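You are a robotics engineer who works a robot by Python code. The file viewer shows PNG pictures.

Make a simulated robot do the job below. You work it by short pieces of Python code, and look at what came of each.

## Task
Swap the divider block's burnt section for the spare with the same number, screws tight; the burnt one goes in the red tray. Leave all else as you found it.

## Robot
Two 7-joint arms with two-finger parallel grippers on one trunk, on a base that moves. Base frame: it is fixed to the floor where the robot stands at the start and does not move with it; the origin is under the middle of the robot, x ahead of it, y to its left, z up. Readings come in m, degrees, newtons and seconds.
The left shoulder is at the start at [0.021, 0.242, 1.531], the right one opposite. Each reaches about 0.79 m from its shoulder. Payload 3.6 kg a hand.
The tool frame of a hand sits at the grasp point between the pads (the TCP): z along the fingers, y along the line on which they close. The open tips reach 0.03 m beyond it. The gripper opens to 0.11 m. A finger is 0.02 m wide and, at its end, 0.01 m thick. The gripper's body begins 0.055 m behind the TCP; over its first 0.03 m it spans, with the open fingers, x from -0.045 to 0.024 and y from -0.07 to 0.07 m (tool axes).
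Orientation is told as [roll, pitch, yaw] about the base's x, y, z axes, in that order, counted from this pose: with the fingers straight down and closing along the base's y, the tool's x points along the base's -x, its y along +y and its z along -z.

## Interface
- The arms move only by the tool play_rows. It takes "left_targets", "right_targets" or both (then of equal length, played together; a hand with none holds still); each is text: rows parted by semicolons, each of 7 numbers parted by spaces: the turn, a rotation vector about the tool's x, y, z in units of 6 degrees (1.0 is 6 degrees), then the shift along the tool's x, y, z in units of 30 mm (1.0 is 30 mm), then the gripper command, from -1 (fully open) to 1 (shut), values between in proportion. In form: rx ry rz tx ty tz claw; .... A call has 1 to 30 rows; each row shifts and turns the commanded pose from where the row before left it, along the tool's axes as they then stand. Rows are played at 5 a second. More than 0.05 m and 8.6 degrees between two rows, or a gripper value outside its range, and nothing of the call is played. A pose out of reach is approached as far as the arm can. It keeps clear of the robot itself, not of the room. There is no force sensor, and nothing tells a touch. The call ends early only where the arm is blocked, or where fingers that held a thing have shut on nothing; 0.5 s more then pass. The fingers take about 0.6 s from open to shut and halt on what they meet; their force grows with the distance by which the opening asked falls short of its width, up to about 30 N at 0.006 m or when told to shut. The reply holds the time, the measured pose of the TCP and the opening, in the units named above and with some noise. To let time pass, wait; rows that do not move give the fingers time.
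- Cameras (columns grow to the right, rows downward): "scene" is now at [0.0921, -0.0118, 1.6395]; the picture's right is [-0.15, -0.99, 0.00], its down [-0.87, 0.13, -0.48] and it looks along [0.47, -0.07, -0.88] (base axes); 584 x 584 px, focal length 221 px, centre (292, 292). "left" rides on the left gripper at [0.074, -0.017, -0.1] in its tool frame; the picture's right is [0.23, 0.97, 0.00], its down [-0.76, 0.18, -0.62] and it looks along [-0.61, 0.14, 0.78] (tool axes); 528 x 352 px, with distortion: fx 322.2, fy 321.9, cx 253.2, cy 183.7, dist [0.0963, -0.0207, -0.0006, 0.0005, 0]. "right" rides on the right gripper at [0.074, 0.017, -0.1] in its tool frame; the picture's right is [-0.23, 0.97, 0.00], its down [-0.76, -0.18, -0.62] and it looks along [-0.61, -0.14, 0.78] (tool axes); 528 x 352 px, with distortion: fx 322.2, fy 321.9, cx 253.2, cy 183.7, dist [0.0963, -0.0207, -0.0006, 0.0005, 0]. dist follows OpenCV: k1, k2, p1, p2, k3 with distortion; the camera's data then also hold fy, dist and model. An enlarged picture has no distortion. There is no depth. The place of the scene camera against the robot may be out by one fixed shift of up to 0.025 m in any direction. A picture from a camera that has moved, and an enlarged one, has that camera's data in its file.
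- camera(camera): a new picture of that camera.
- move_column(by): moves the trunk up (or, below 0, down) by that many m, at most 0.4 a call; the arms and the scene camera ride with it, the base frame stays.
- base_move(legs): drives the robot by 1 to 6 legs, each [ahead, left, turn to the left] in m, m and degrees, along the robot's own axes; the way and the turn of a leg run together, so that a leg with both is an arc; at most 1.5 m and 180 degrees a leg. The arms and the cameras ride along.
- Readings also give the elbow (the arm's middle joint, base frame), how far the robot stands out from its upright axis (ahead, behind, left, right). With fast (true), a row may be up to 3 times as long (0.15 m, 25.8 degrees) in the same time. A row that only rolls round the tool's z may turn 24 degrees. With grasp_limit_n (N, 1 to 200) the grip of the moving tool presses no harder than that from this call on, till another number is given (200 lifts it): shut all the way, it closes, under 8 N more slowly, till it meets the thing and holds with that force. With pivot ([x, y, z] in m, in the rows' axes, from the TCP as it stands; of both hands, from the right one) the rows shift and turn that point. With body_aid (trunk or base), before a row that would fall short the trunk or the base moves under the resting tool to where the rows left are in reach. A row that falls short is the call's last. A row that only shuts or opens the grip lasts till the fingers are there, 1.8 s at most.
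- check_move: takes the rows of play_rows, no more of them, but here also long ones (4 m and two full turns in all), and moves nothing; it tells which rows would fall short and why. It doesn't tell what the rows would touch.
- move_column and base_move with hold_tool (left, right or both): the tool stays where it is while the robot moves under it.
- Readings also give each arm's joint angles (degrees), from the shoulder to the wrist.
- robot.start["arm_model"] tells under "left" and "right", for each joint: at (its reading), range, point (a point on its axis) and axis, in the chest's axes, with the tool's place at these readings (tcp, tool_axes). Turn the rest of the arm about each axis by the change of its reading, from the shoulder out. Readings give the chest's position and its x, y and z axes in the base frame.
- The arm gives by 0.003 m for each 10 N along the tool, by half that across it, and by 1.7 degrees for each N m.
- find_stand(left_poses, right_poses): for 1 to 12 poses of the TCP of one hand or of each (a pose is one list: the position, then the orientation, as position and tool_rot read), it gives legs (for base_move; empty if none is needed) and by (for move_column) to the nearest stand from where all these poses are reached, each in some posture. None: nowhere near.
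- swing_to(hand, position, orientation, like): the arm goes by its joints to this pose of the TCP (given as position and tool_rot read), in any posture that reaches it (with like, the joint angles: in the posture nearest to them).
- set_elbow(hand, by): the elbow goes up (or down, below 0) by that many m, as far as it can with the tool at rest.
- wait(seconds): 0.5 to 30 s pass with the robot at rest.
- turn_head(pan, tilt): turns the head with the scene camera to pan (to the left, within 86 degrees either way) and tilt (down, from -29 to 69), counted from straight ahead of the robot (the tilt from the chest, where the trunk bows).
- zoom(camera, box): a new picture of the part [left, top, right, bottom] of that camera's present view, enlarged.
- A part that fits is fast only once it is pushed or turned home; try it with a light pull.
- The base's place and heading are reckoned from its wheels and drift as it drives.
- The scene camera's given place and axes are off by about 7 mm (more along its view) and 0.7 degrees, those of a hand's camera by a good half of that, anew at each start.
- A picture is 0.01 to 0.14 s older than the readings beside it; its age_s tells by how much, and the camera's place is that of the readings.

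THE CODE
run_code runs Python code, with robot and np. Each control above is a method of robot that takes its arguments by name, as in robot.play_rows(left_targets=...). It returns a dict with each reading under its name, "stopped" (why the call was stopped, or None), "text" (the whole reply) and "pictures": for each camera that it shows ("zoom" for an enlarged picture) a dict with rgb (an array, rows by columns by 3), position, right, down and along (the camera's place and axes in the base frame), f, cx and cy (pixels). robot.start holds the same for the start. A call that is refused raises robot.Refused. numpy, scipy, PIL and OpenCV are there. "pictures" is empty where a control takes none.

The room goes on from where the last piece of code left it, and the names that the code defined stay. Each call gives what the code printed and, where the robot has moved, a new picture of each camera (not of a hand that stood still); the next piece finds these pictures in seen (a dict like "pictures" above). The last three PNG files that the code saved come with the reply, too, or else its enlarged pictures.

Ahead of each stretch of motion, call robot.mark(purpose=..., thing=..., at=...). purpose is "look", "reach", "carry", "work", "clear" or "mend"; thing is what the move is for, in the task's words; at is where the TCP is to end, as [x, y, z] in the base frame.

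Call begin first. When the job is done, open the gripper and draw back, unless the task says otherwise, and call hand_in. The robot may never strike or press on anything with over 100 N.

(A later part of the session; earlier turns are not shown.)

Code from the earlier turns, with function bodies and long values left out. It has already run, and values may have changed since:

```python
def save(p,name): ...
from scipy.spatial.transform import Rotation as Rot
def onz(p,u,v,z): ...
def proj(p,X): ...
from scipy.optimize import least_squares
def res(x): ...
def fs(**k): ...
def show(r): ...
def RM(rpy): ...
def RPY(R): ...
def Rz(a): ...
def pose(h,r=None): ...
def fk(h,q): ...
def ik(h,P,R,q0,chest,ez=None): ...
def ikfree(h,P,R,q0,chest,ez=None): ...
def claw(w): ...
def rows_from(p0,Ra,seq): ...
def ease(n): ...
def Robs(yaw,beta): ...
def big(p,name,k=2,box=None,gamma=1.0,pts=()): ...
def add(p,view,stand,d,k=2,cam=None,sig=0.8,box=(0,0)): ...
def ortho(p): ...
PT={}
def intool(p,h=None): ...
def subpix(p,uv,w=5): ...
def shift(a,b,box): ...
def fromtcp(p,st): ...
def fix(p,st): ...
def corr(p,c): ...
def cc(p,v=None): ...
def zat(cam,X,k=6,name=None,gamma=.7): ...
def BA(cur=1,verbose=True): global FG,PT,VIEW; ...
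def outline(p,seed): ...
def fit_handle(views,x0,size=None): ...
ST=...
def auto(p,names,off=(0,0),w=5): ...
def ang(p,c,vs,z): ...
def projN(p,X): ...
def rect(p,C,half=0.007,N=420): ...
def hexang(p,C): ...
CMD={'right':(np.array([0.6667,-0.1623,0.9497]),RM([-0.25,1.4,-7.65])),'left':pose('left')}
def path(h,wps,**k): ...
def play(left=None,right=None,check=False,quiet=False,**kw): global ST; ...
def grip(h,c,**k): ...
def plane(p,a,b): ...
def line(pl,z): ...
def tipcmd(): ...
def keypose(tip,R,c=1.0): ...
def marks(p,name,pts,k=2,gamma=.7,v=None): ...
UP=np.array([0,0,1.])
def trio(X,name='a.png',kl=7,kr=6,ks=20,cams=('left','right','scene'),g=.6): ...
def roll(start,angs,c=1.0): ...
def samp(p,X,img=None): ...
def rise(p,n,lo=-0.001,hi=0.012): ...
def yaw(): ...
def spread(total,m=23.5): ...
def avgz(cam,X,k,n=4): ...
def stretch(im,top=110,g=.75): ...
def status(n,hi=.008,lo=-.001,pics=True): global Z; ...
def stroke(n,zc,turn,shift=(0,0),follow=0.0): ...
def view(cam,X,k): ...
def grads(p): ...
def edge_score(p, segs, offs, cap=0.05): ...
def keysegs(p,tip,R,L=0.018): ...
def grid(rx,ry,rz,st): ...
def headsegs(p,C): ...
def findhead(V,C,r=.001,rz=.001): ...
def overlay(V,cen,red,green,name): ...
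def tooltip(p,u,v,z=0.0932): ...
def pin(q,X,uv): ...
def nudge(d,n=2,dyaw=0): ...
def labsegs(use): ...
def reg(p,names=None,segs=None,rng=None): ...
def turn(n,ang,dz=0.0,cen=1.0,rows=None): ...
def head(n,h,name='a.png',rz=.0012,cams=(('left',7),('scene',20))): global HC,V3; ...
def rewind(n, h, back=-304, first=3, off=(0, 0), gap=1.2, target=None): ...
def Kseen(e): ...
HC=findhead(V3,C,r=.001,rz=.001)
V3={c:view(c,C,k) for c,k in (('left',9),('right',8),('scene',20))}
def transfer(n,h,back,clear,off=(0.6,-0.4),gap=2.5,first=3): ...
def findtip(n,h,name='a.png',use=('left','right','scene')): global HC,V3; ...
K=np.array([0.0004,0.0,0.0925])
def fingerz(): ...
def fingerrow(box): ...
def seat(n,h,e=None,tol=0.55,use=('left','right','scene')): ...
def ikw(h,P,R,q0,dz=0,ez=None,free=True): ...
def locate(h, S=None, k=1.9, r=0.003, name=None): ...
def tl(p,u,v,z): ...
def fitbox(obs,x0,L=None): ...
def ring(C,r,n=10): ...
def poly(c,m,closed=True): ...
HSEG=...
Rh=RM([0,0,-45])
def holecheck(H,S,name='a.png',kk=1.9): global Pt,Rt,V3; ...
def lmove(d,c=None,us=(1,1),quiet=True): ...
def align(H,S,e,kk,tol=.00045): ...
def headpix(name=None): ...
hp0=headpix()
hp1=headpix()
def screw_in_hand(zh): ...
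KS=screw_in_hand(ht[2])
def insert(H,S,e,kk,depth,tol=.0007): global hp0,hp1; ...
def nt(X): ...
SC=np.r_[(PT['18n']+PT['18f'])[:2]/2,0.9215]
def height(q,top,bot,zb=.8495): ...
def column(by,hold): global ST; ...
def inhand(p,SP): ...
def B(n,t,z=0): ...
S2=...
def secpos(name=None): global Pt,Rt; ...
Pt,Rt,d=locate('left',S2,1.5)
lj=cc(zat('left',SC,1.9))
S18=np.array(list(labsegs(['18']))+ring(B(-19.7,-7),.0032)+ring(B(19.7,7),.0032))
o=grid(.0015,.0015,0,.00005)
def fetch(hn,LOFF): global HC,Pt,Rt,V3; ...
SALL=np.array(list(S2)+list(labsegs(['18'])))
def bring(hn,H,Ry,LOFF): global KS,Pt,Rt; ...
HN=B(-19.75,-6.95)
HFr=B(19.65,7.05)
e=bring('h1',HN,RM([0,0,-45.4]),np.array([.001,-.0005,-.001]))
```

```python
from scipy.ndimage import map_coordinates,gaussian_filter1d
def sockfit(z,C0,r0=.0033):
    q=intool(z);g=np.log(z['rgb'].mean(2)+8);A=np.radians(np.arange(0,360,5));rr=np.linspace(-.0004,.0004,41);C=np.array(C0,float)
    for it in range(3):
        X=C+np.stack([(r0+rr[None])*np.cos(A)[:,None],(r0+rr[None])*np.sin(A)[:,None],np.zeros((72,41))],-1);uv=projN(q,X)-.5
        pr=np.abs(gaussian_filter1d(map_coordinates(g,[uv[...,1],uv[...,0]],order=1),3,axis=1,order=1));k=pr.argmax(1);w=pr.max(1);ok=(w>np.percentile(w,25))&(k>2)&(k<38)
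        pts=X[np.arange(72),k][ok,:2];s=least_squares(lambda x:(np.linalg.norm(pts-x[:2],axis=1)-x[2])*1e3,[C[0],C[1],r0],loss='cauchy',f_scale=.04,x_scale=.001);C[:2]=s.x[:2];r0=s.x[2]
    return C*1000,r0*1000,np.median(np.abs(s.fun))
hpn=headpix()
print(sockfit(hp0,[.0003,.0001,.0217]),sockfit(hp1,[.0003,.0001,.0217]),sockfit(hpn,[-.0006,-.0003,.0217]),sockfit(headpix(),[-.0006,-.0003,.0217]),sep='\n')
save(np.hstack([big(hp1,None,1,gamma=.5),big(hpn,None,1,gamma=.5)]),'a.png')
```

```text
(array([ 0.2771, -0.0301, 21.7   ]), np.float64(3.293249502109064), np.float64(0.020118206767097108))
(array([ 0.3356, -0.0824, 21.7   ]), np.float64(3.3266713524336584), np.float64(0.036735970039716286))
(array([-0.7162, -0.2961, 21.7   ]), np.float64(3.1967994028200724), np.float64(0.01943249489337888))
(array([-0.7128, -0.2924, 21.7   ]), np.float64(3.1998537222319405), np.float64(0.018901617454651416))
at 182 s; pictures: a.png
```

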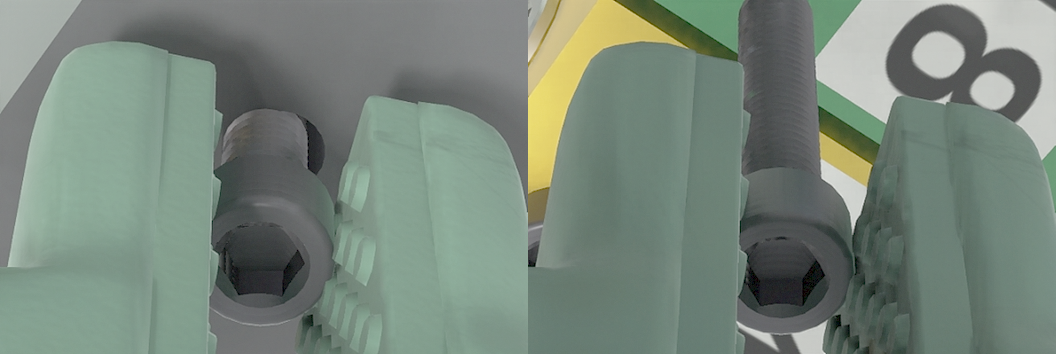

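```python
P,R=CMD['left'];Rn=Rot.from_rotvec([-.25,-.25,0],degrees=True).as_matrix()@R;Pn=P+R@KS-Rn@KS+np.r_[-e[:2],.0016-e[2]]
play(left=[((P+Pn)/2,Rn,1.),(Pn,Rn,1.)],quiet=True);e=holecheck(HN,SALL,kk=1.6)
e=align(HN,SALL,e,1.6,.0004)
if e is not None:
    hp0=headpix();lmove(np.r_[-e[:2]*.7,-e[2]-.003],us=(.3,.65,1));e=holecheck(HN,SALL,'b.png',kk=1.6);print('slip',shift(hp0,headpix(),(215,200,330,330)))
```

```text
true TCP [ 0.4722 -0.1125  0.9832] minus reading [ 0.4 -0.8 -0.1] minus cmd [2.  2.1 2. ]
tip-hole [ 1.19 -0.25  0.26]
true TCP [ 0.4717 -0.1126  0.9826] minus reading [0.1 0.1 0.3] minus cmd [2.7 1.8 1.4]
tip-hole [ 0.74 -0.34 -0.36]
true TCP [ 0.4704 -0.1112  0.9821] minus reading [ 0.5 -1.5 -1.2] minus cmd [2.2 2.8 0.9]
tip-hole [-0.49  0.98 -0.81]
true TCP [ 0.47   -0.1119  0.9826] minus reading [ 0.3 -0.1 -0.9] minus cmd [1.3 3.1 1.3]
tip-hole [-0.97  0.39 -0.39]
true TCP [ 0.471  -0.1128  0.9823] minus reading [ 1.  -0.5  0.4] minus cmd [1.3 2.6 1.1]
tip-hole [ 0.04 -0.53 -0.65]
at 185 s; pictures: scene, left, a.png
```

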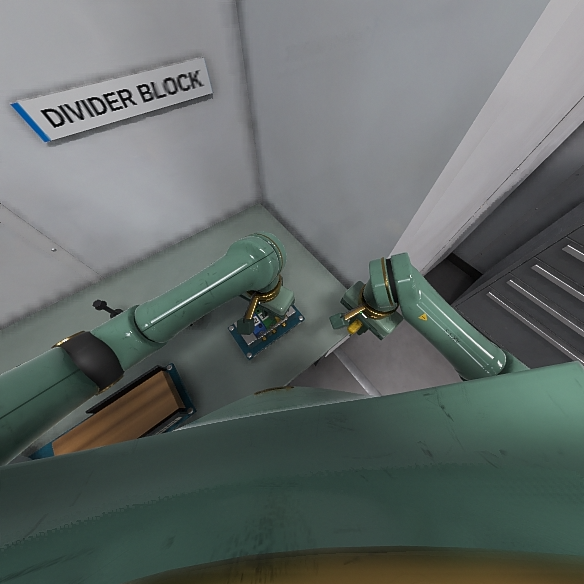

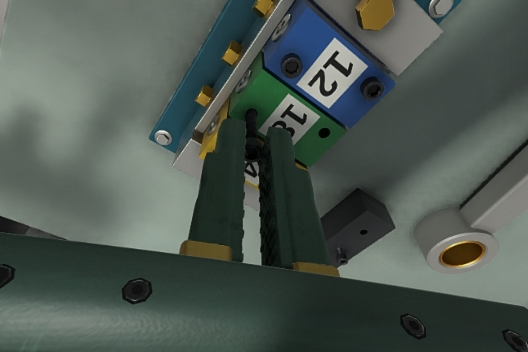

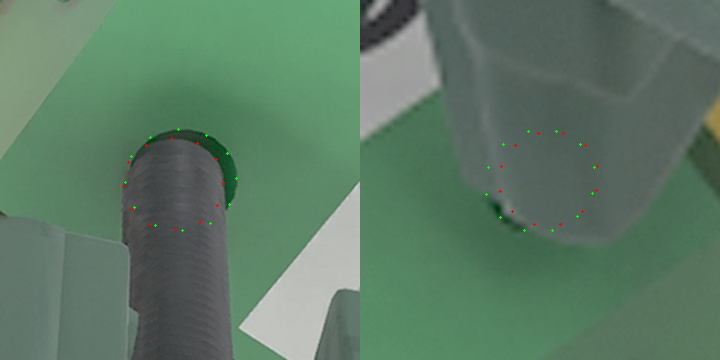

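```python
def spare_off():
    Pt_,Rt_,d=locate('left',S2,1.5);p=cc(zat('left',SC,1.9));p['position']=p['position']-d
    S=np.array(list(labsegs(['18']))+poly([B(-29,-15),B(-29,15),B(29,15),B(29,-15)],.006,False));o=grid(.002,.002,0,.00005);r=nt(SC+o[np.argmax(edge_score(p,S,o))]);print('spare offset',r);return r
hp0=headpix();e=np.array([.00004,-.00053,-.00065])
lmove(np.r_[-e[:2]*.7,-.007],us=(.2,.55,1));e=holecheck(HN,S2,'b.png',kk=1.5);print('slip',shift(hp0,headpix(),(215,200,330,330)));spare_off()
```

```text
true TCP [ 0.4716 -0.112   0.9761] minus reading [ 0.3 -1.2 -0.6] minus cmd [1.9 3.  1.9]
tip-hole [ 0.6   0.33 -6.86]
slip [-0.1521 -1.1312]
true TCP [ 0.4716 -0.112   0.9761] minus reading [ 0.3 -1.2 -0.6] minus cmd [1.9 3.  1.9]
spare offset [-0.3  0.2  0. ]
at 186 s; pictures: scene, left, b.png
```

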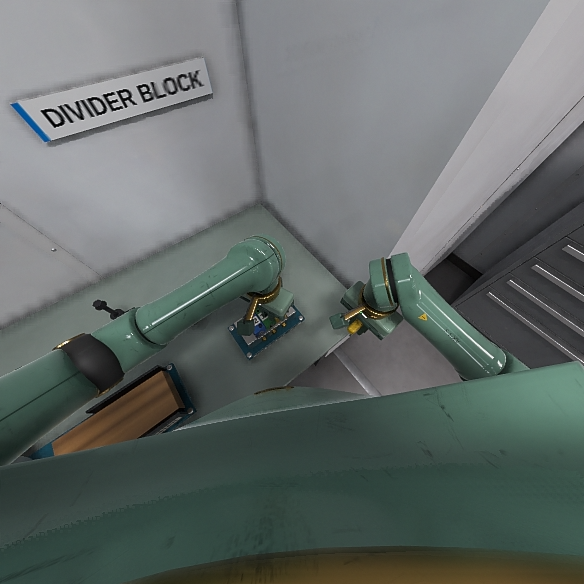

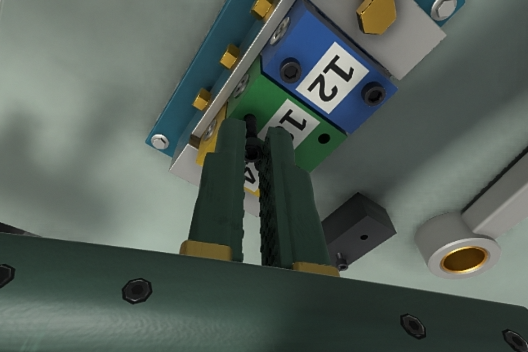

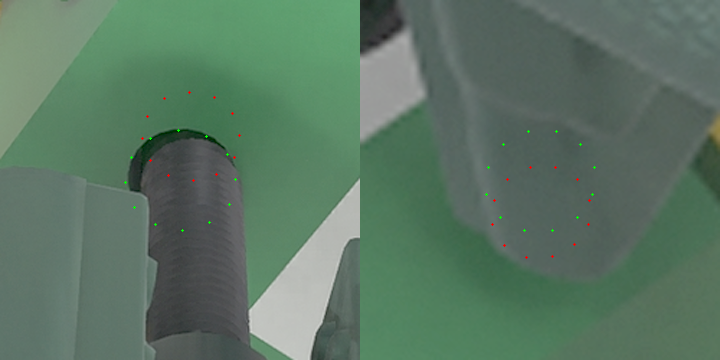

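```python
def finish(H,e):
    P,R=CMD['left'];P=P-np.r_[e[:2]*.7,0];dd=.0235+e[2]
    play(left=[(P-UP*dd*u,R,1.) for u in (.15,.5,.85,1)],quiet=True);e=holecheck(H,S2,kk=1.5)
    lmove(np.r_[-e[:2]*.6,-.0283-e[2]],us=(.6,1));e=holecheck(H,S2,kk=1.5);print('slip',shift(hp0,headpix(),(215,200,330,330)))
    if e[2]<-.025:
        robot.mark(purpose='clear',thing='screw for the spare section',at=(Pt+UP*.02).tolist());grip('left',claw(.024));spare_off()
        p=view('left',H,6);C=findhead({'l':p},H+UP*.010,r=.0012,rz=0);print('head if 4 mm up',(C-H)*1000);overlay({'l':p},C,lambda p:[],lambda p:headsegs(p,C)[:,0],'b.png');return True
ok=finish(HN,e)
```

```text
true TCP [ 0.4703 -0.1128  0.9585] minus reading [ 0.2 -0.1 -1.3] minus cmd [1.1 2.4 0.9]
tip-hole [ -0.58  -0.37 -24.47]
true TCP [ 0.471  -0.1128  0.9552] minus reading [ 0.8 -2.   0.4] minus cmd [1.4 2.3 1.4]
tip-hole [ -0.06  -0.42 -27.76]
slip [-0.3227 -2.0306]
left [0.4706, -0.1112, 0.9545] [-0.2, -0.3, -45.0] lag mm [1.  3.8 0.7] deg [-0.1  0.2  0.4] w 0.0237 q [34.6, 8.5, -65.7, 98.7, 80.4, -129.5, 77.8] elbow [0.3865, 0.1646, 1.0994]
true TCP [ 0.4713 -0.1131  0.9549] minus reading [ 0.7 -1.9  0.4] minus cmd [1.7 1.9 1.1]
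spare offset [-0.1  0.2  0. ]
head if 4 mm up [ 0.24  0.04 10.2 ]
at 188 s; pictures: scene, left, a.png, b.png
```

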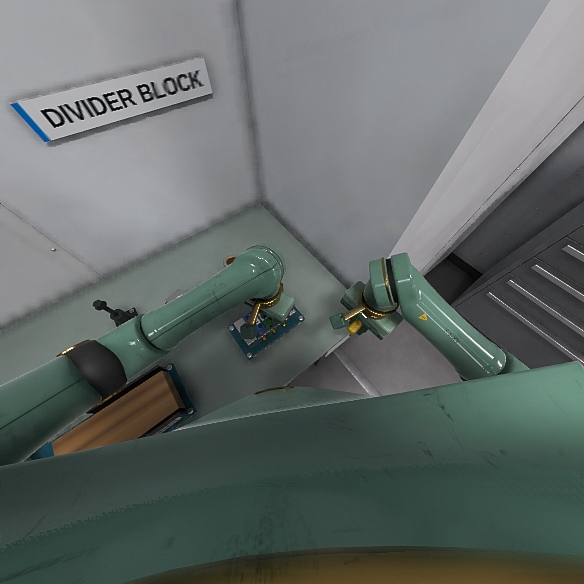

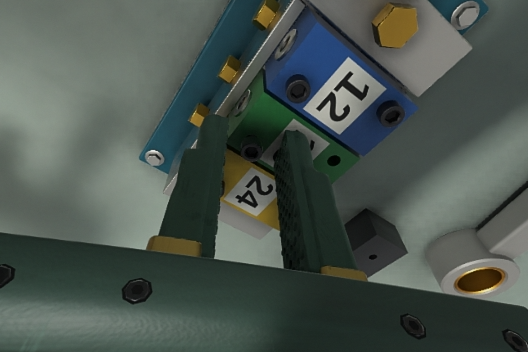

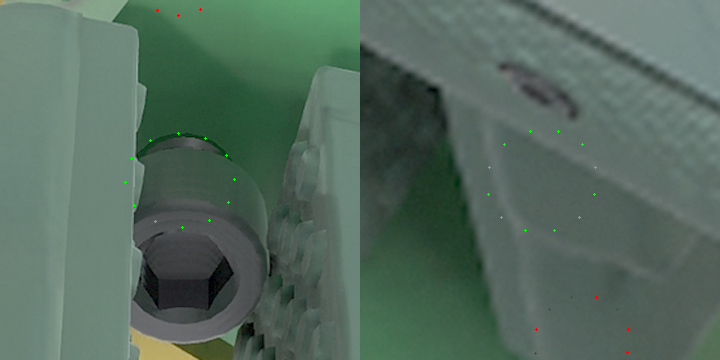

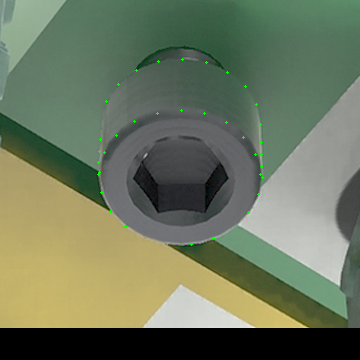

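```python
pn=view('left',HN,6);Cn=findhead({'l':pn},HN+UP*.010,r=.0012,rz=0)
ht=fetch('h2',np.array([-.0008,-.0025,-.0025]))
```

```text
every row is in reach
left [0.654, -0.1299, 0.9284] [-0.1, 0.1, -44.5] lag mm [2.9 3.7 1.4] deg [-0.   0.1  0.5] w 0.0237 q [53.9, -8.6, -56.9, 39.8, 68.1, -98.1, 32.4] elbow [0.4475, 0.0639, 1.184]
true TCP [ 0.6536 -0.1304  0.9275] minus reading [-0.4 -0.5 -0.9] minus cmd [2.5 3.1 0.5]
head off hole [-0.68  0.68 -0.2 ] in tool [ 1.67 -1.56 32.24]
true TCP [ 0.6519 -0.1299  0.9165] minus reading [ 0.6 -0.2 -1.5] minus cmd [ 3.2  3.7 -0.3]
head off hole [-0.68  1.08 -0.2 ] in tool [ 0.4  -0.45 21.21]
at 191 s; pictures: scene, left, a.png
```

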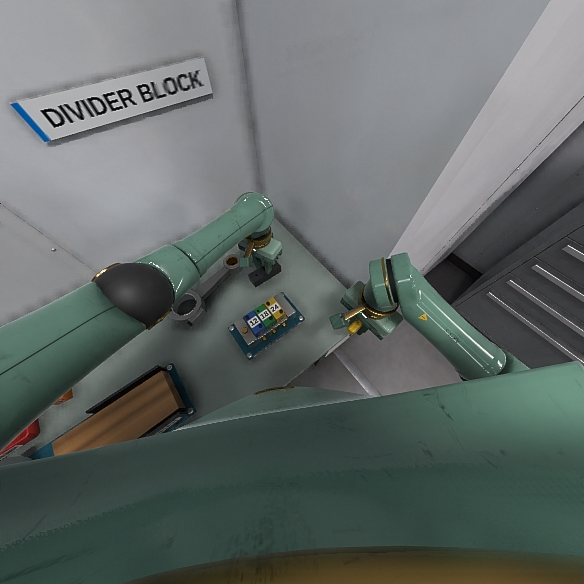

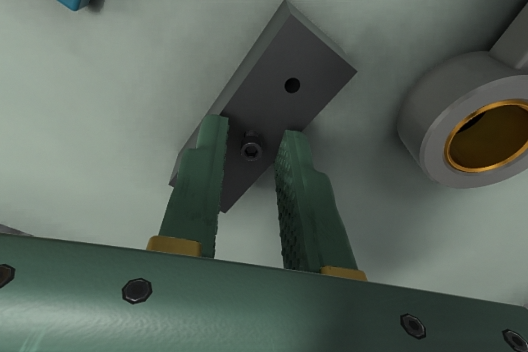

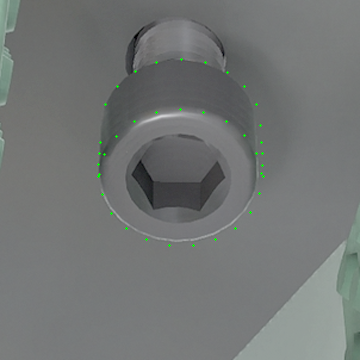

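```python
e=bring('h2',HFr,RM([0,-.2,-38.4]),np.array([-.002,-.002,-.003]))
```

```text
left [0.6505, -0.1316, 0.9173] [-0.1, 0.1, -44.6] lag mm [1.9 3.3 1.4] deg [-0.   0.1  0.4] w 0.0088 q [53.7, -9.7, -57.4, 37.0, 66.8, -95.3, 30.5] elbow [0.4451, 0.059, 1.1815]
true TCP [ 0.6512 -0.1319  0.9165] minus reading [ 0.7 -0.3 -0.8] minus cmd [2.7 3.1 0.6]
head top in tool [ 0.0542  1.0725 23.0578]
every row is in reach
left [0.5023, -0.0864, 0.9877] [0.0, -0.1, -38.2] lag mm [1.7 2.1 4.1] deg [0.1 0.1 0.2] w 0.0088 q [37.8, 11.6, -61.0, 101.5, 89.4, -136.6, 86.5] elbow [0.4061, 0.179, 1.1146]
head [-0.6    -0.16   23.2578] tip [-0.7     0.79   61.2578]
true TCP [ 0.5025 -0.0867  0.9871] minus reading [ 0.2 -0.3 -0.6] minus cmd [1.9 1.8 3.6]
tip-hole [ 0.65 -0.23  4.38]
at 195 s; pictures: scene, left, a.png
```

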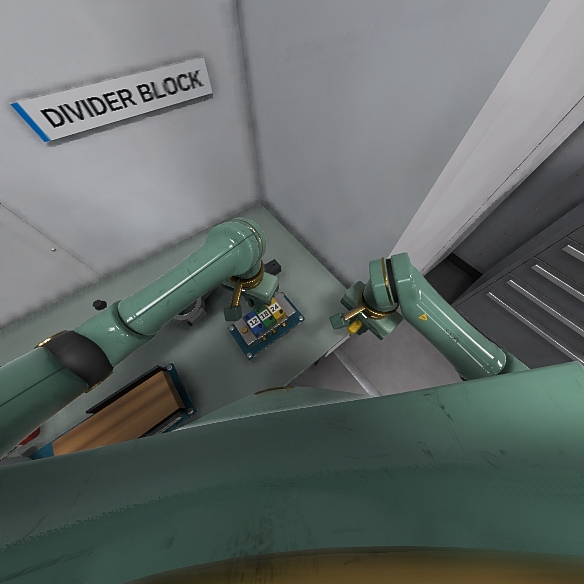

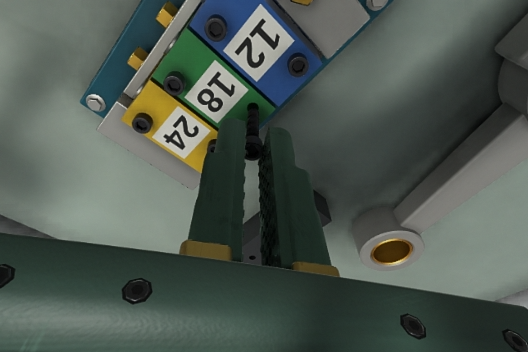

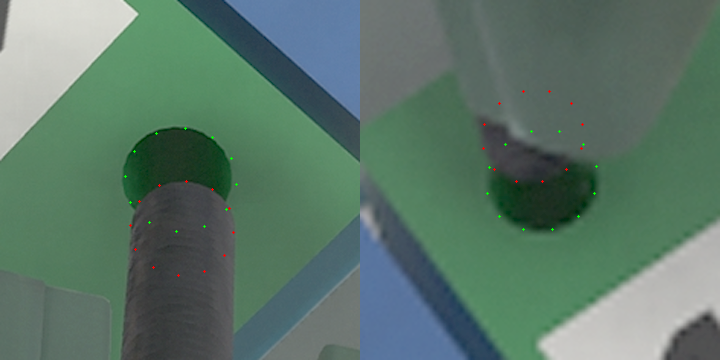

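```python
lmove(np.r_[-e[:2],.0018-e[2]],us=(.6,1));e=holecheck(HFr,S2,kk=1.5)
e=align(HFr,S2,e,1.5,.0008);ok=False
if e is not None:
    hp0=headpix();lmove(np.r_[-e[:2]*.7,-e[2]-.006],us=(.2,.55,1));e=holecheck(HFr,S2,'c.png',kk=1.5);s_=shift(hp0,headpix(),(215,200,330,330));print('slip',s_)
    if e[2]<-.004 and np.abs(s_).max()<3: ok=finish(HFr,e)
if ok:
    pf=view('left',HFr,6);Cf=findhead({'l':pf},HFr+UP*.010,r=.0012,rz=0);pn2=view('left',HN+UP*.01,6);Cn2=findhead({'l':pn2},HN+UP*.010,r=.0012,rz=0)
    save(stretch(np.hstack([rect(pn,Cn,N=350),rect(pn2,Cn2,N=350),rect(pf,Cf,N=350)]),90,.7),'a.png');print(hexang(pn,Cn),hexang(pn2,Cn2),hexang(pf,Cf))
```

```text
true TCP [ 0.5031 -0.0869  0.9844] minus reading [-0.6 -0.6 -0.4] minus cmd [3.1 1.4 3.4]
tip-hole [ 1.2  -0.38  1.66]
true TCP [ 0.5016 -0.0868  0.9832] minus reading [0.6 0.3 0.1] minus cmd [2.9 1.1 2.2]
tip-hole [-0.17 -0.29  0.4 ]
true TCP [ 0.501  -0.0863  0.9769] minus reading [-0.  -1.   0.1] minus cmd [2.1 1.4 2.3]
tip-hole [-0.84  0.25 -5.84]
slip [ 0.0475 -0.0713]
true TCP [ 0.5013 -0.0862  0.9588] minus reading [ 0.3  0.  -1. ] minus cmd [1.8 1.7 1.9]
tip-hole [ -0.52   0.4  -23.96]
true TCP [ 0.5022 -0.0859  0.9554] minus reading [-0.5 -2.   0.5] minus cmd [2.4 2.3 2.8]
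tip-hole [  0.29   0.73 -27.38]
slip [ 1.3448 -1.9164]
left [0.5026, -0.0859, 0.9547] [0.1, 0.0, -38.2] lag mm [2.8 2.2 2.1] deg [0.2 0.1 0.2] w 0.0241 q [34.6, 11.1, -60.9, 97.1, 80.4, -128.9, 78.1] elbow [0.3902, 0.1774, 1.1063]
true TCP [ 0.5036 -0.0866  0.9539] minus reading [ 1.  -0.7 -0.8] minus cmd [3.8 1.6 1.3]
spare offset [-0.2  0.2  0. ]
head if 4 mm up [ 0.32  0.   10.2 ]
(6.6, 0.6) (-5.1, 1.3) (-1.2, 0.9)
at 200 s; pictures: scene, left, c.png, b.png, a.png
```

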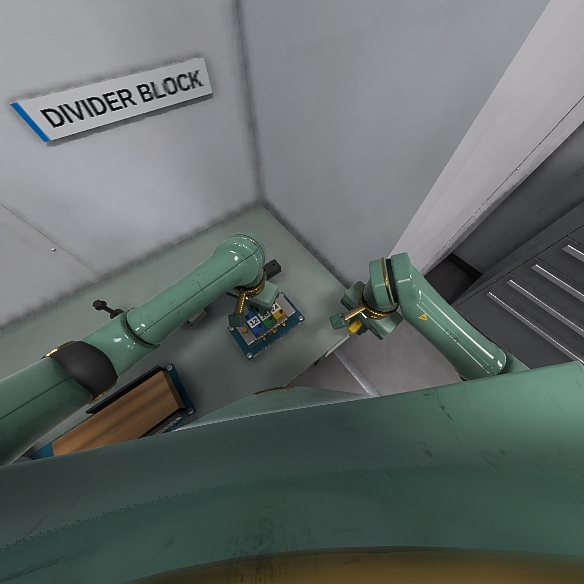

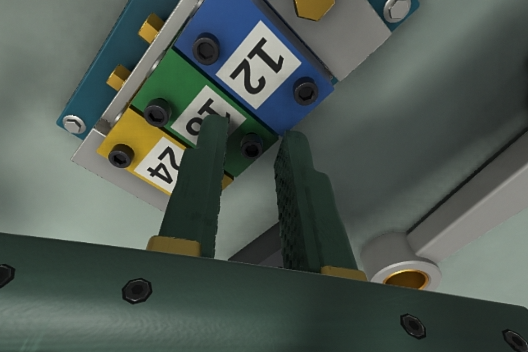

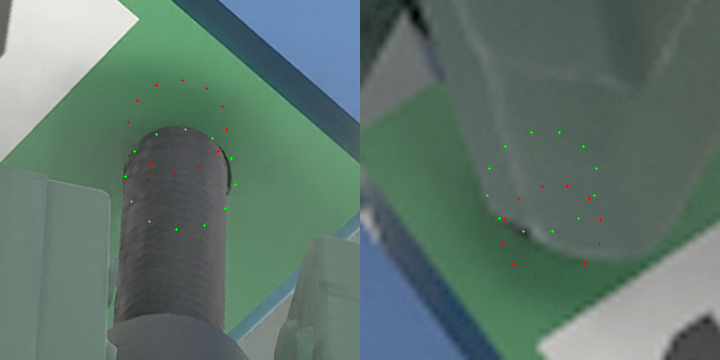

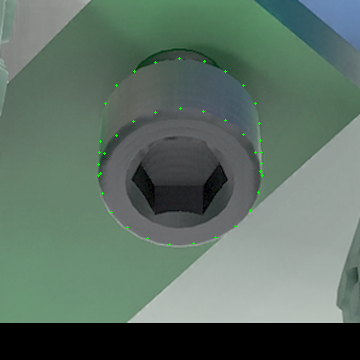

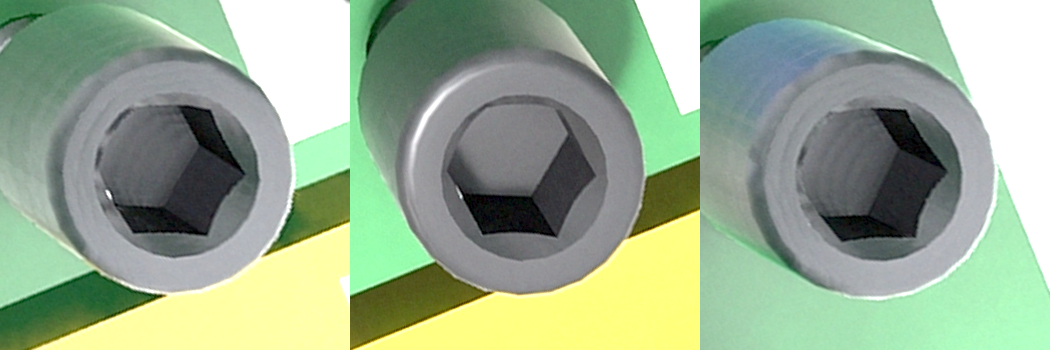

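```python
P,R=CMD['left']
sl=[(P+UP*.006,R,claw(.026)),(P+UP*.02,R,claw(.03))]
sl+=path('left',[(P+[-.005,.03,.045],RM([0,0,-46]),claw(.05)),([0.466,0.087,1.029],Robs(-80.3,25),-1.)],start=sl[-1][:2],step=.04,blend=.01)
Rn=RM([-.2,.1,-1.9]);T=keypose(PT['18n']+[.0006,.0003,.0085],Rn)[0]
sr=[CMD['right']+(1.,)]*2+path('right',[([0.41,-0.27,1.02],RM([0,0,-50]),None),(T+[-.012,-.03,.01],RM([0,0,-12]),None),(T+UP*.005,Rn,None),(T,Rn,None)],step=.03,blend=.008)
robot.mark(purpose='work',thing='near screw of the spare section',at=(PT['18n']+[0,0,.093]).tolist())
if play(left=sl,right=sr,check=True):
    play(left=sl,right=sr);e=findtip('18n',4.2,use=('left','right'))
```

```text
every row is in reach
left [0.4673, 0.0882, 1.0291] [-0.2, -24.7, -79.8] lag mm [1.3 1.2 0.1] deg [0.3 0.2 0.4] w 0.1099 q [4.5, 48.4, -23.6, 133.4, 88.4, -100.0, 5.2] elbow [0.2677, 0.3799, 1.1452]
right [0.471, -0.1162, 1.0291] [0.2, 0.1, -1.7] lag mm [-2.2 -2.6  0.9] deg [ 0.4 -0.   0.2] w 0.0174 q [41.9, 9.7, -64.5, 107.8, 163.9, 147.3, -167.6] elbow [0.3628, -0.3687, 1.1265]
head [0.2  0.04 4.44] tip-mouth seen [-1.93 -2.17  5.29] by reading [-1.7 -1.7  4.9] cmd [0.4 0.3 4.1]
at 203 s; pictures: scene, right, left, a.png
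```

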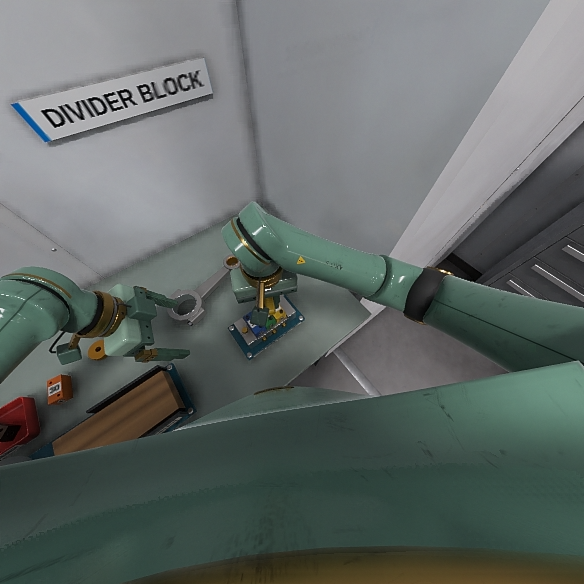

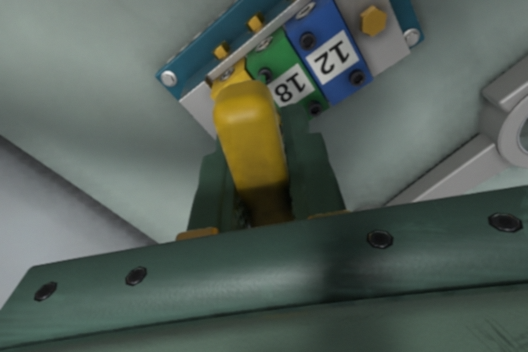

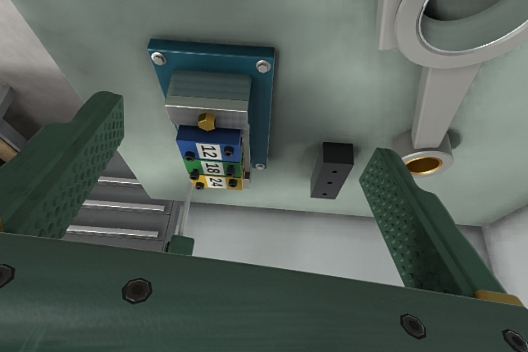

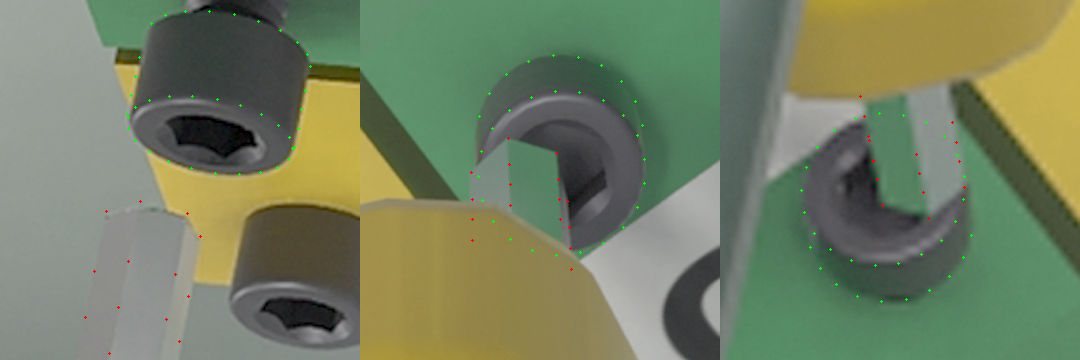

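```python
LR=('left','right')
print('K',Kseen(e)*1000)
if seat('18n',4.2,e,use=LR):
    OFF=(tipcmd()-PT['18n'])[:2]*1000;print('OFF',OFF)
    turn('18n',-338,-1.2,cen=0);head('18n',3.6,'b.png',cams=(('left',7),('right',8)))
```

```text
K [ 0.7014 -0.469  92.5   ]
head [0.24 0.04 4.44] tip-mouth seen [ 0.06 -0.52  0.09] by reading [ 0.7 -0.4 -0.3] cmd [ 2.3  2.4 -0.4]
depth by reading -3.7 seen -3.7 cmd -4.8
OFF [2.487  2.8848]
every row is in reach
right [0.4723, -0.1143, 1.0192] [-0.3, 0.3, 20.3] lag mm [-2.7 -3.3  1.1] deg [-0.2  0.1  0.2] w 0.0174 q [31.7, 3.6, -54.6, 105.9, 133.5, 165.8, 142.6] elbow [0.3214, -0.3302, 1.094]
head [0.28 0.   3.52] rise 3.3 tip depth by reading [-0.6 -0.9 -4. ]
at 208 s; pictures: scene, right, a.png, b.png
```

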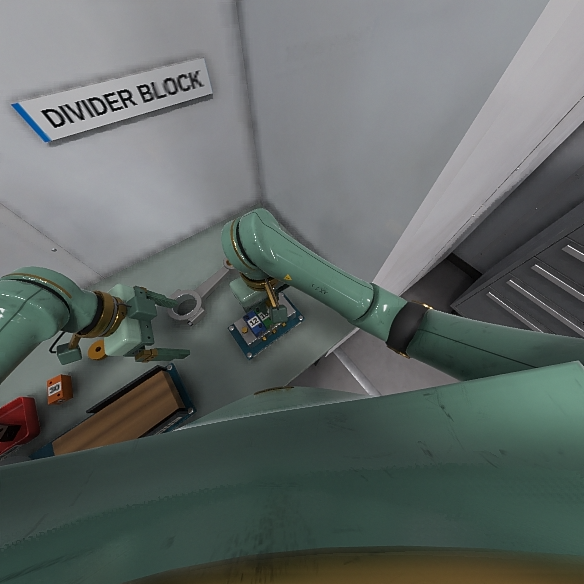

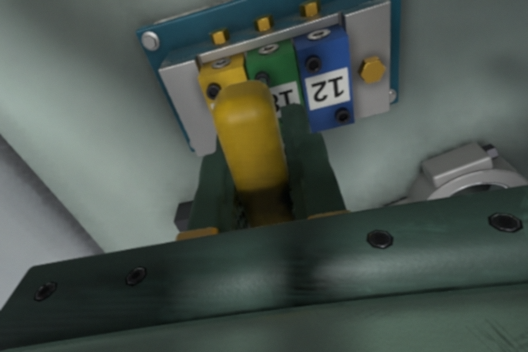

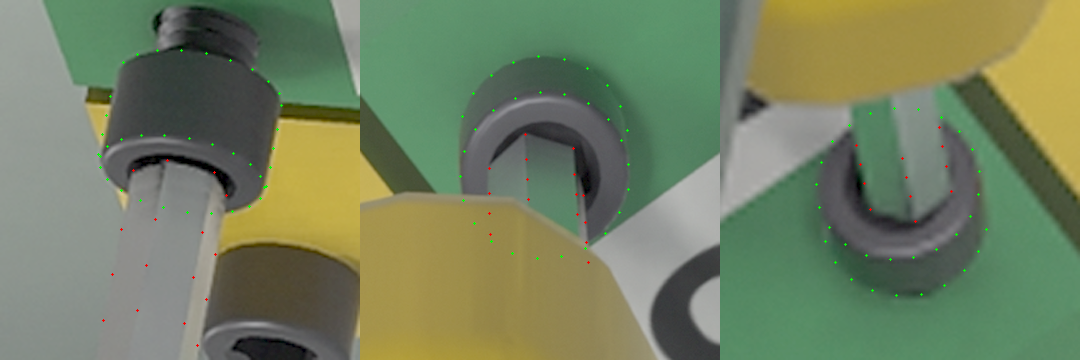

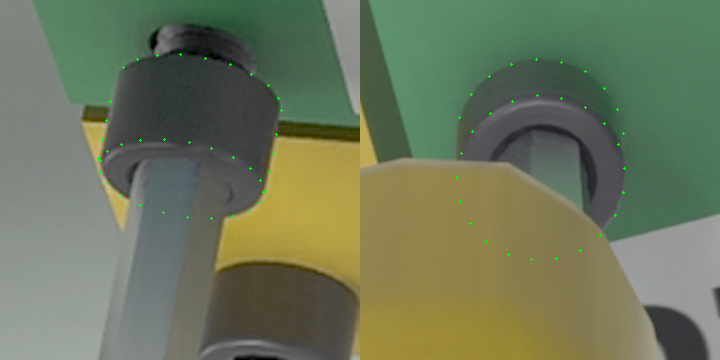

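```python
h=3.28;OFF=np.array([2.3,2.6]);ok=True
for k in range(3):
    rewind('18n',h,back=304,off=OFF,gap=1.4);e=findtip('18n',h,use=LR);Ks=Kseen(e);print('K',Ks*1000)
    if abs((HC-PT['18n'])[2]*1000-.25-h)>.45 or not seat('18n',h,e,use=LR,tol=.6): ok=False;break
    OFF=0.5*OFF+0.5*(tipcmd()-PT['18n'])[:2]*1000
    turn('18n',-304,-1.0,cen=0);h-=0.833
head('18n',h+.2,'b.png',cams=(('left',7),('right',8)));print(h,ok,OFF)
```

```text
every row is in reach
right [0.4755, -0.1146, 1.0232] [-0.1, 0.2, -35.6] lag mm [ 0.7 -3.1 -1.2] deg [0.2 0.1 0.3] w 0.0174 q [39.8, 8.5, -62.4, 106.4, 159.4, 149.2, -137.9] elbow [0.3541, -0.3623, 1.1181]
head [ 0.28 -0.04  3.48] tip-mouth seen [ 2.61 -1.09  1.2 ] by reading [ 2.6 -0.1 -0. ] cmd [2.  2.6 1.2]
K [-0.4541 -0.674  92.5   ]
head [0.28 0.   3.52] tip-mouth seen [-0.01  0.03  1.66] by reading [-1.4  1.   0.2] cmd [-0.6  3.7  1.2]
depth by reading -4.2 seen -3.8 cmd -4.8
every row is in reach
right [0.4708, -0.1141, 1.0182] [-0.1, 0.0, 20.1] lag mm [-1.4 -3.7  0.8] deg [ 0.1 -0.1 -0. ] w 0.0173 q [31.0, 3.5, -54.3, 106.3, 133.2, 165.4, 142.7] elbow [0.322, -0.3338, 1.096]
every row is in reach
right [0.4727, -0.113, 1.0229] [-0.1, 0.2, -35.6] lag mm [-0.8 -2.  -0.7] deg [0.2 0.1 0.3] w 0.0173 q [39.4, 8.3, -62.6, 106.7, 158.7, 149.7, -138.1] elbow [0.3532, -0.3588, 1.1207]
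head [0.28 0.   2.65] tip-mouth seen [-0.09  0.27  1.78] by reading [-0.2  1.5  0.5] cmd [0.7 3.1 1.2]
K [-0.5542 -0.8788 92.5   ]
depth by reading -3.9 seen -3.1 cmd -4.9
every row is in reach
right [0.4734, -0.1136, 1.0165] [-0.1, 0.4, 20.6] lag mm [-0.2 -2.4  0. ] deg [-0.   0.2  0.5] w 0.0172 q [31.1, 3.2, -54.2, 105.6, 132.8, 165.7, 141.6] elbow [0.3184, -0.3308, 1.0951]
every row is in reach
right [0.4724, -0.1135, 1.0223] [0.1, -0.1, -35.8] lag mm [-1.1 -2.4 -0.4] deg [ 0.2 -0.2  0.1] w 0.0172 q [39.1, 8.3, -62.4, 107.2, 157.7, 150.2, -138.2] elbow [0.3493, -0.3564, 1.1192]
head [ 0.32 -0.04  1.85] tip-mouth seen [-0.25  0.74  1.57] by reading [-0.   1.   0.7] cmd [0.7 3.1 1.2]
K [ 0.2047 -0.1814 92.5   ]
head [0.24 0.   1.85] tip-mouth seen [-0.43 -0.32  0.82] by reading [-0.5 -0.1 -0.2] cmd [1.1 2.3 0.4]
depth by reading -4.3 seen -3.6 cmd -4.7
every row is in reach
right [0.4723, -0.114, 1.0172] [0.1, 0.5, 20.2] lag mm [-1.8 -2.4  1.4] deg [0.1 0.4 0.1] w 0.0172 q [31.1, 3.4, -54.1, 105.7, 133.4, 165.4, 142.4] elbow [0.3226, -0.3319, 1.0932]
head [ 0.32 -0.08  0.94] rise 0.96 tip depth by reading [-1.2 -0.  -3.5]
0.7810000000000001 True [1.3371 2.7772]
at 235 s; pictures: scene, a.png, b.png
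```

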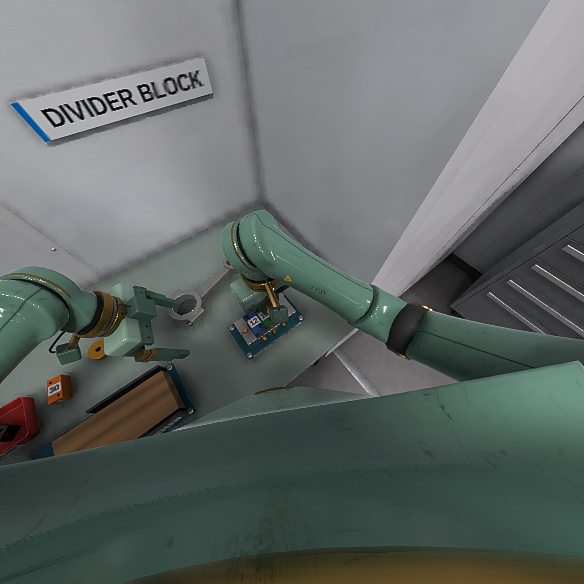

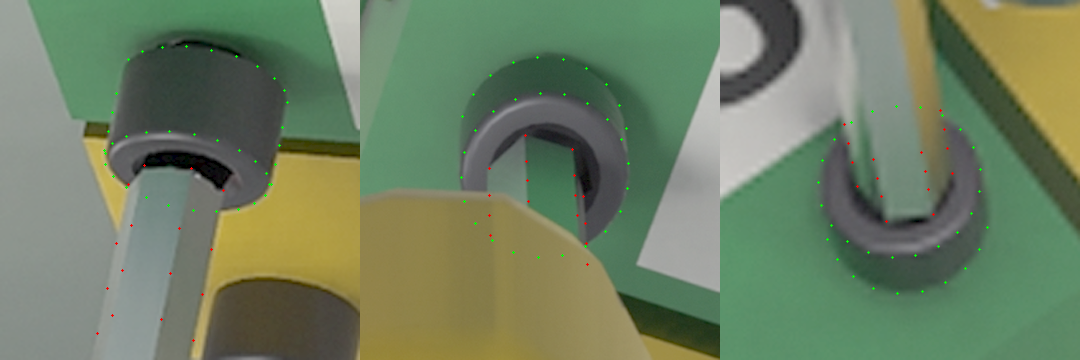

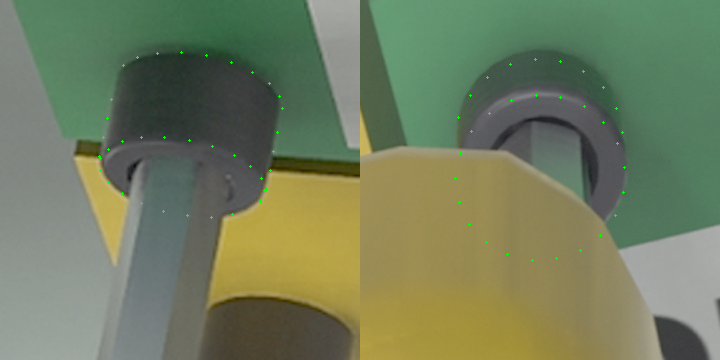

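```python
robot.mark(purpose='work',thing='far screw of the spare section',at=(PT['18f']+[0,0,.093]).tolist())
print(yaw());OFFN=OFF.copy();OFF=np.array([1.8,2.6])
if transfer('18f',4.2,361.0-yaw(),11,off=OFF,gap=2.0):
    e=findtip('18f',4.2,use=LR)
    if seat('18f',4.2,e,use=LR,tol=.55):
        OFF=(tipcmd()-PT['18f'])[:2]*1000;print('OFF',OFF)
        turn('18f',-342,-1.2,cen=0);head('18f',3.6,'b.png',cams=(('left',7),('right',8)))
```

```text
20.099958053689146
every row is in reach
right [0.5057, -0.0858, 1.025] [0.1, -0.2, 1.2] lag mm [ 0.3 -2.2 -1. ] deg [ 0.3 -0.3  0.2] w 0.0172 q [44.2, 2.8, -63.5, 96.5, 164.9, 142.7, -170.9] elbow [0.3743, -0.3333, 1.138]
head [ 0.12 -0.04  4.24] tip-mouth seen [1.87 1.23 2.21] by reading [2.5 0.9 0.9] cmd [1.7 2.6 2. ]
head [0.12 0.04 4.28] tip-mouth seen [ 0.77 -0.2   1.32] by reading [-0.  -1.3  0.6] cmd [-0.2  1.3  0.5]
head [ 0.   -0.04  4.24] tip-mouth seen [-0.31 -0.82  0.61] by reading [-1.2 -0.8 -0.2] cmd [-0.8  1.6  0. ]
head [0.12 0.04 4.28] tip-mouth seen [-0.78  0.1   0.82] by reading [-1.8 -0.4 -0.4] cmd [-0.6  2.4 -0. ]
head [-0.04 -0.08  4.16] tip-mouth seen [1.13 0.42 1.59] by reading [2.3 0.1 1.4] cmd [0.3 2.4 0.1]
at 243 s; pictures: scene, right, a.png
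```

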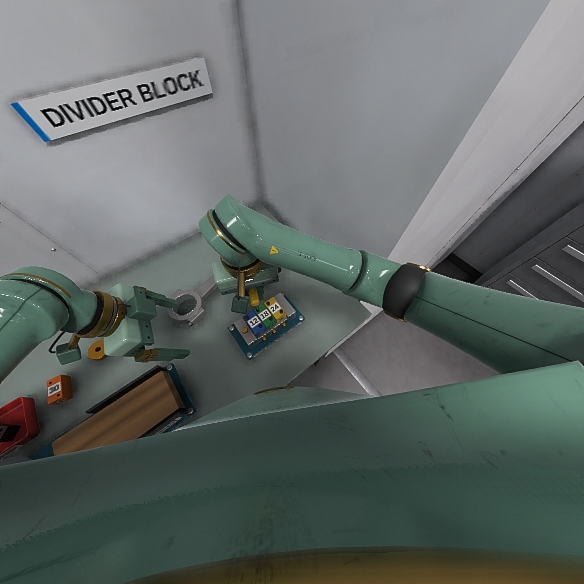

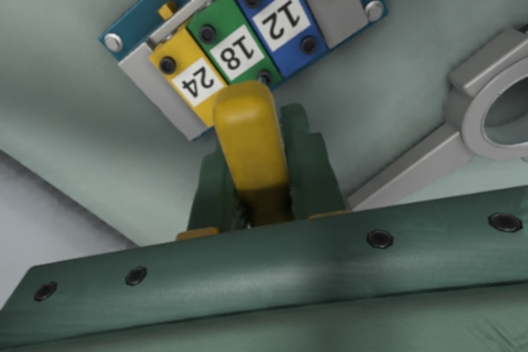

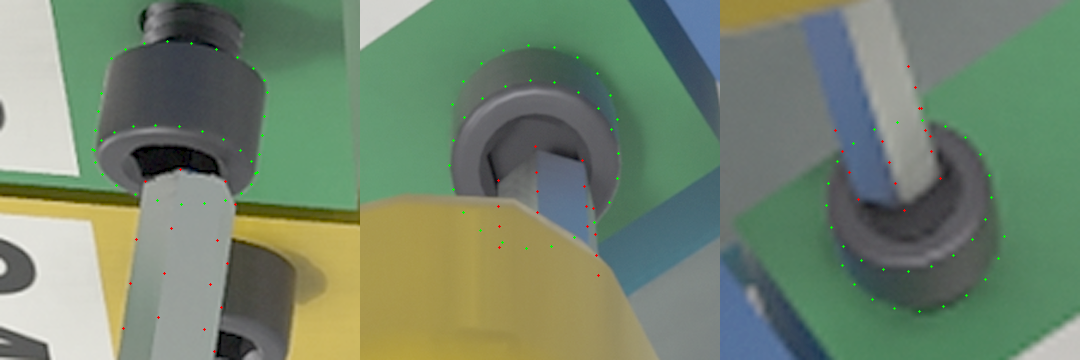

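```python
def seat(n,h,e=None,tol=0.7,use=('left','right','scene')):
    for i in range(4):
        if e is None: e=findtip(n,h,use=use)
        m=np.linalg.norm(e[:2])*1000
        if m<tol and e[2]<.0022: break
        if m>4 or i==3: print('not centred');return False
        t=tipcmd();R=CMD['right'][1];d=np.r_[-e[:2]*(1 if m>1.5 else .65),0.0005-e[2] if e[2]>.001 else 0]
        if not play(right=[keypose(t+d*u,R) for u in (.6,1)],quiet=True): return False
        e=None
    P,R=pose('right');p=robot.camera(camera='left')['pictures']['left'];p['cam']='left';F=P+R@[0,0,.031];u,v=proj(cc(fix(p,ST)),F);box=[int(u-42),int(v-28),int(u+42),int(v+28)];i0,f=fingerrow(box)
    t=tipcmd()-np.r_[e[:2],0]*.6;Rc_=CMD['right'][1];d=max(e[2],-.001)+.0043
    play(right=[keypose(t-UP*d*u,Rc_) for u in (.25,.65,1)],quiet=True);P,R=pose('right');dep=(P+R@K-HC)[2]*1000
    i1,f=fingerrow(box);pm=(proj(cc(p),F+UP*.001)-proj(cc(p),F))[1]*f/322.;seen_=e[2]*1000+(i1-i0)/pm
    print('depth by reading',round(dep,1),'seen',round(seen_,1),'cmd',round((tipcmd()-HC)[2]*1000,1));return seen_<-1.8
if seat('18f',4.2):
    OFF=(tipcmd()-PT['18f'])[:2]*1000;print('OFF',OFF)
    turn('18f',-342,-1.2,cen=0);head('18f',3.5,'b.png',cams=(('left',7),('right',8)))
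```

```text
head [0.12 0.   4.24] tip-mouth seen [-0.33 -1.3   0.71] by reading [-0.2 -2.1  0.3] cmd [-1.   1.9 -0.8]
head [ 0.12 -0.04  4.24] tip-mouth seen [-0.43  0.38  0.31] by reading [-0.8  1.3 -1.3] cmd [-0.8  2.8 -0.8]
depth by reading -3.3 seen -3.8 cmd -5.4
OFF [-0.3891  2.4873]
every row is in reach
right [0.5018, -0.0849, 1.0182] [-0.2, -0.3, 19.1] lag mm [-1.4 -1.2  0.7] deg [ 0.1 -0.5  0.1] w 0.0172 q [30.8, -5.5, -49.3, 96.3, 126.2, 163.4, 137.6] elbow [0.3231, -0.2869, 1.0972]
head [ 0.24 -0.08  3.22] rise 2.98 tip depth by reading [-1.3  1.4 -4.9]
at 248 s; pictures: scene, right, a.png, b.png
```

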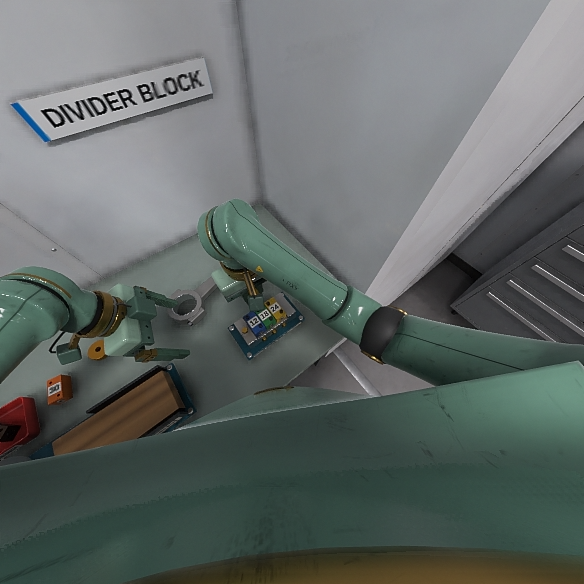

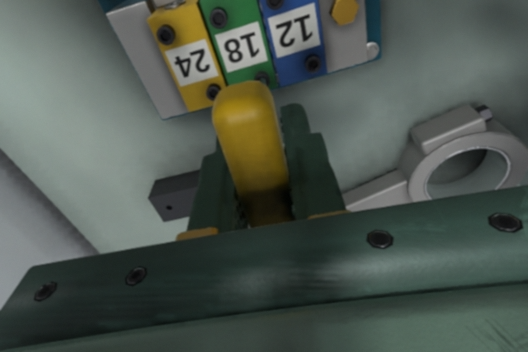

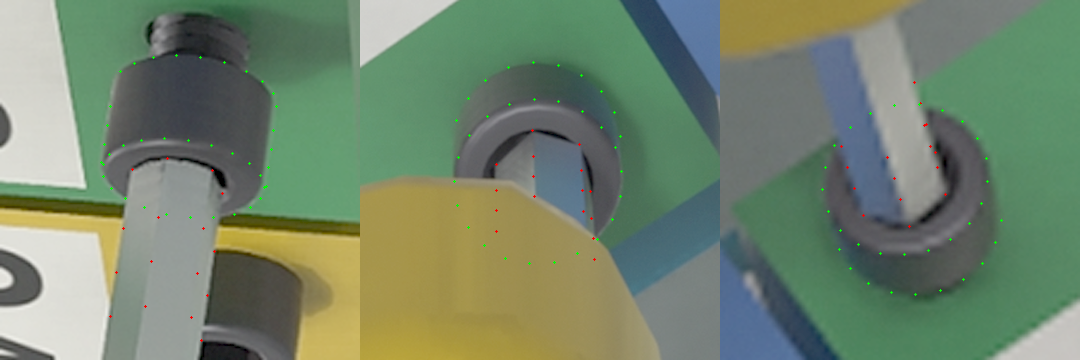

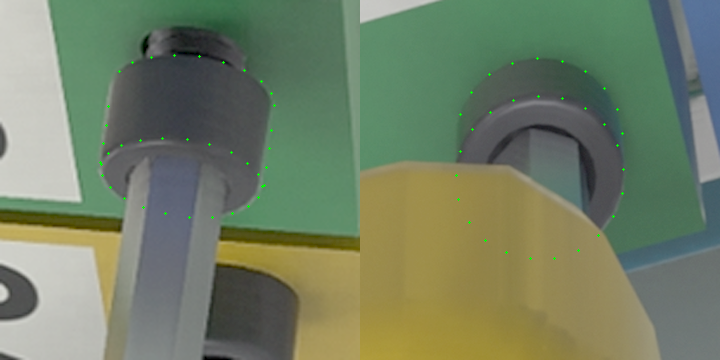

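```python
h=3.0;OFF=np.array([0.2,2.2]);ok=True
for k in range(3):
    rewind('18f',h,back=304,off=OFF,gap=0.8);e=findtip('18f',h);Ks=Kseen(e);print('K',Ks*1000)
    if abs((HC-PT['18f'])[2]*1000-.28-h)>.45 or not seat('18f',h,e): ok=False;break
    OFF=0.5*OFF+0.5*(tipcmd()-PT['18f'])[:2]*1000
    turn('18f',-304,-0.8,cen=0);h-=0.833
head('18f',h+.2,'b.png',cams=(('left',7),('right',8)));print(h,ok,OFF)
```

```text
every row is in reach
right [0.5036, -0.0861, 1.0227] [0.0, 0.0, -36.8] lag mm [-0.1 -1.9 -0.9] deg [ 0.2 -0.1  0.2] w 0.0175 q [41.1, 1.5, -60.3, 96.6, 157.4, 147.2, -139.6] elbow [0.3637, -0.3224, 1.1286]
head [ 0.04 -0.04  3.28] tip-mouth seen [ 0.31 -0.09  1.62] by reading [ 0.2  0.7 -0.4] cmd [0.2 2.2 0.5]
K [-0.8184 -0.529  92.5   ]
depth by reading -4.2 seen -3.3 cmd -5.4
every row is in reach
right [0.5033, -0.0866, 1.0175] [-0.2, -0.4, 18.8] lag mm [-0.2 -2.5  0.6] deg [ 0.1 -0.6 -0.2] w 0.0175 q [30.2, -5.6, -48.8, 96.5, 125.8, 163.1, 137.5] elbow [0.3246, -0.2836, 1.0955]
every row is in reach
right [0.5029, -0.0865, 1.0233] [0.1, 0.2, -36.9] lag mm [-0.7 -2.3  0.5] deg [ 0.4 -0.   0.1] w 0.0175 q [40.7, 1.4, -59.8, 96.7, 156.5, 148.0, -140.4] elbow [0.3668, -0.3251, 1.1202]
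head [0.08 0.   2.49] tip-mouth seen [-0.54  0.04  1.77] by reading [-0.7  0.5  1. ] cmd [0.  2.2 0.5]
K [-0.1621 -0.2196 92.5   ]
depth by reading -4.4 seen -3.6 cmd -5.6
every row is in reach
right [0.5036, -0.0863, 1.0165] [0.0, -0.1, 19.0] lag mm [-0.4 -2.1  0.5] deg [ 0.2 -0.2 -0. ] w 0.0175 q [30.0, -5.8, -48.3, 96.2, 125.5, 163.3, 136.7] elbow [0.3209, -0.2832, 1.0966]
every row is in reach
right [0.5036, -0.0871, 1.0214] [0.0, -0.1, -36.8] lag mm [-0.2 -2.9 -0.6] deg [ 0.1 -0.2  0.2] w 0.0172 q [40.4, 1.4, -59.9, 96.7, 156.2, 147.6, -140.4] elbow [0.3603, -0.3239, 1.123]
head [ 0.04 -0.08  1.61] tip-mouth seen [-0.06 -0.15  1.39] by reading [ 0.3 -0.4 -0.1] cmd [0.2 2.3 0.5]
K [ 0.4597 -0.1834 92.5   ]
depth by reading -4.7 seen -2.8 cmd -5.2
every row is in reach
right [0.5032, -0.0865, 1.0152] [0.4, -0.2, 18.8] lag mm [-0.6 -2.4 -0.3] deg [ 0.6 -0.2 -0.2] w 0.0173 q [29.4, -6.0, -47.6, 96.2, 125.4, 162.8, 136.6] elbow [0.3166, -0.2798, 1.0948]
head [ 0.36 -0.2   0.66] rise 0.48 tip depth by reading [-0.5  0.8 -5.3]
0.5009999999999999 True [0.29   2.2584]
at 274 s; pictures: scene, a.png, b.png
```

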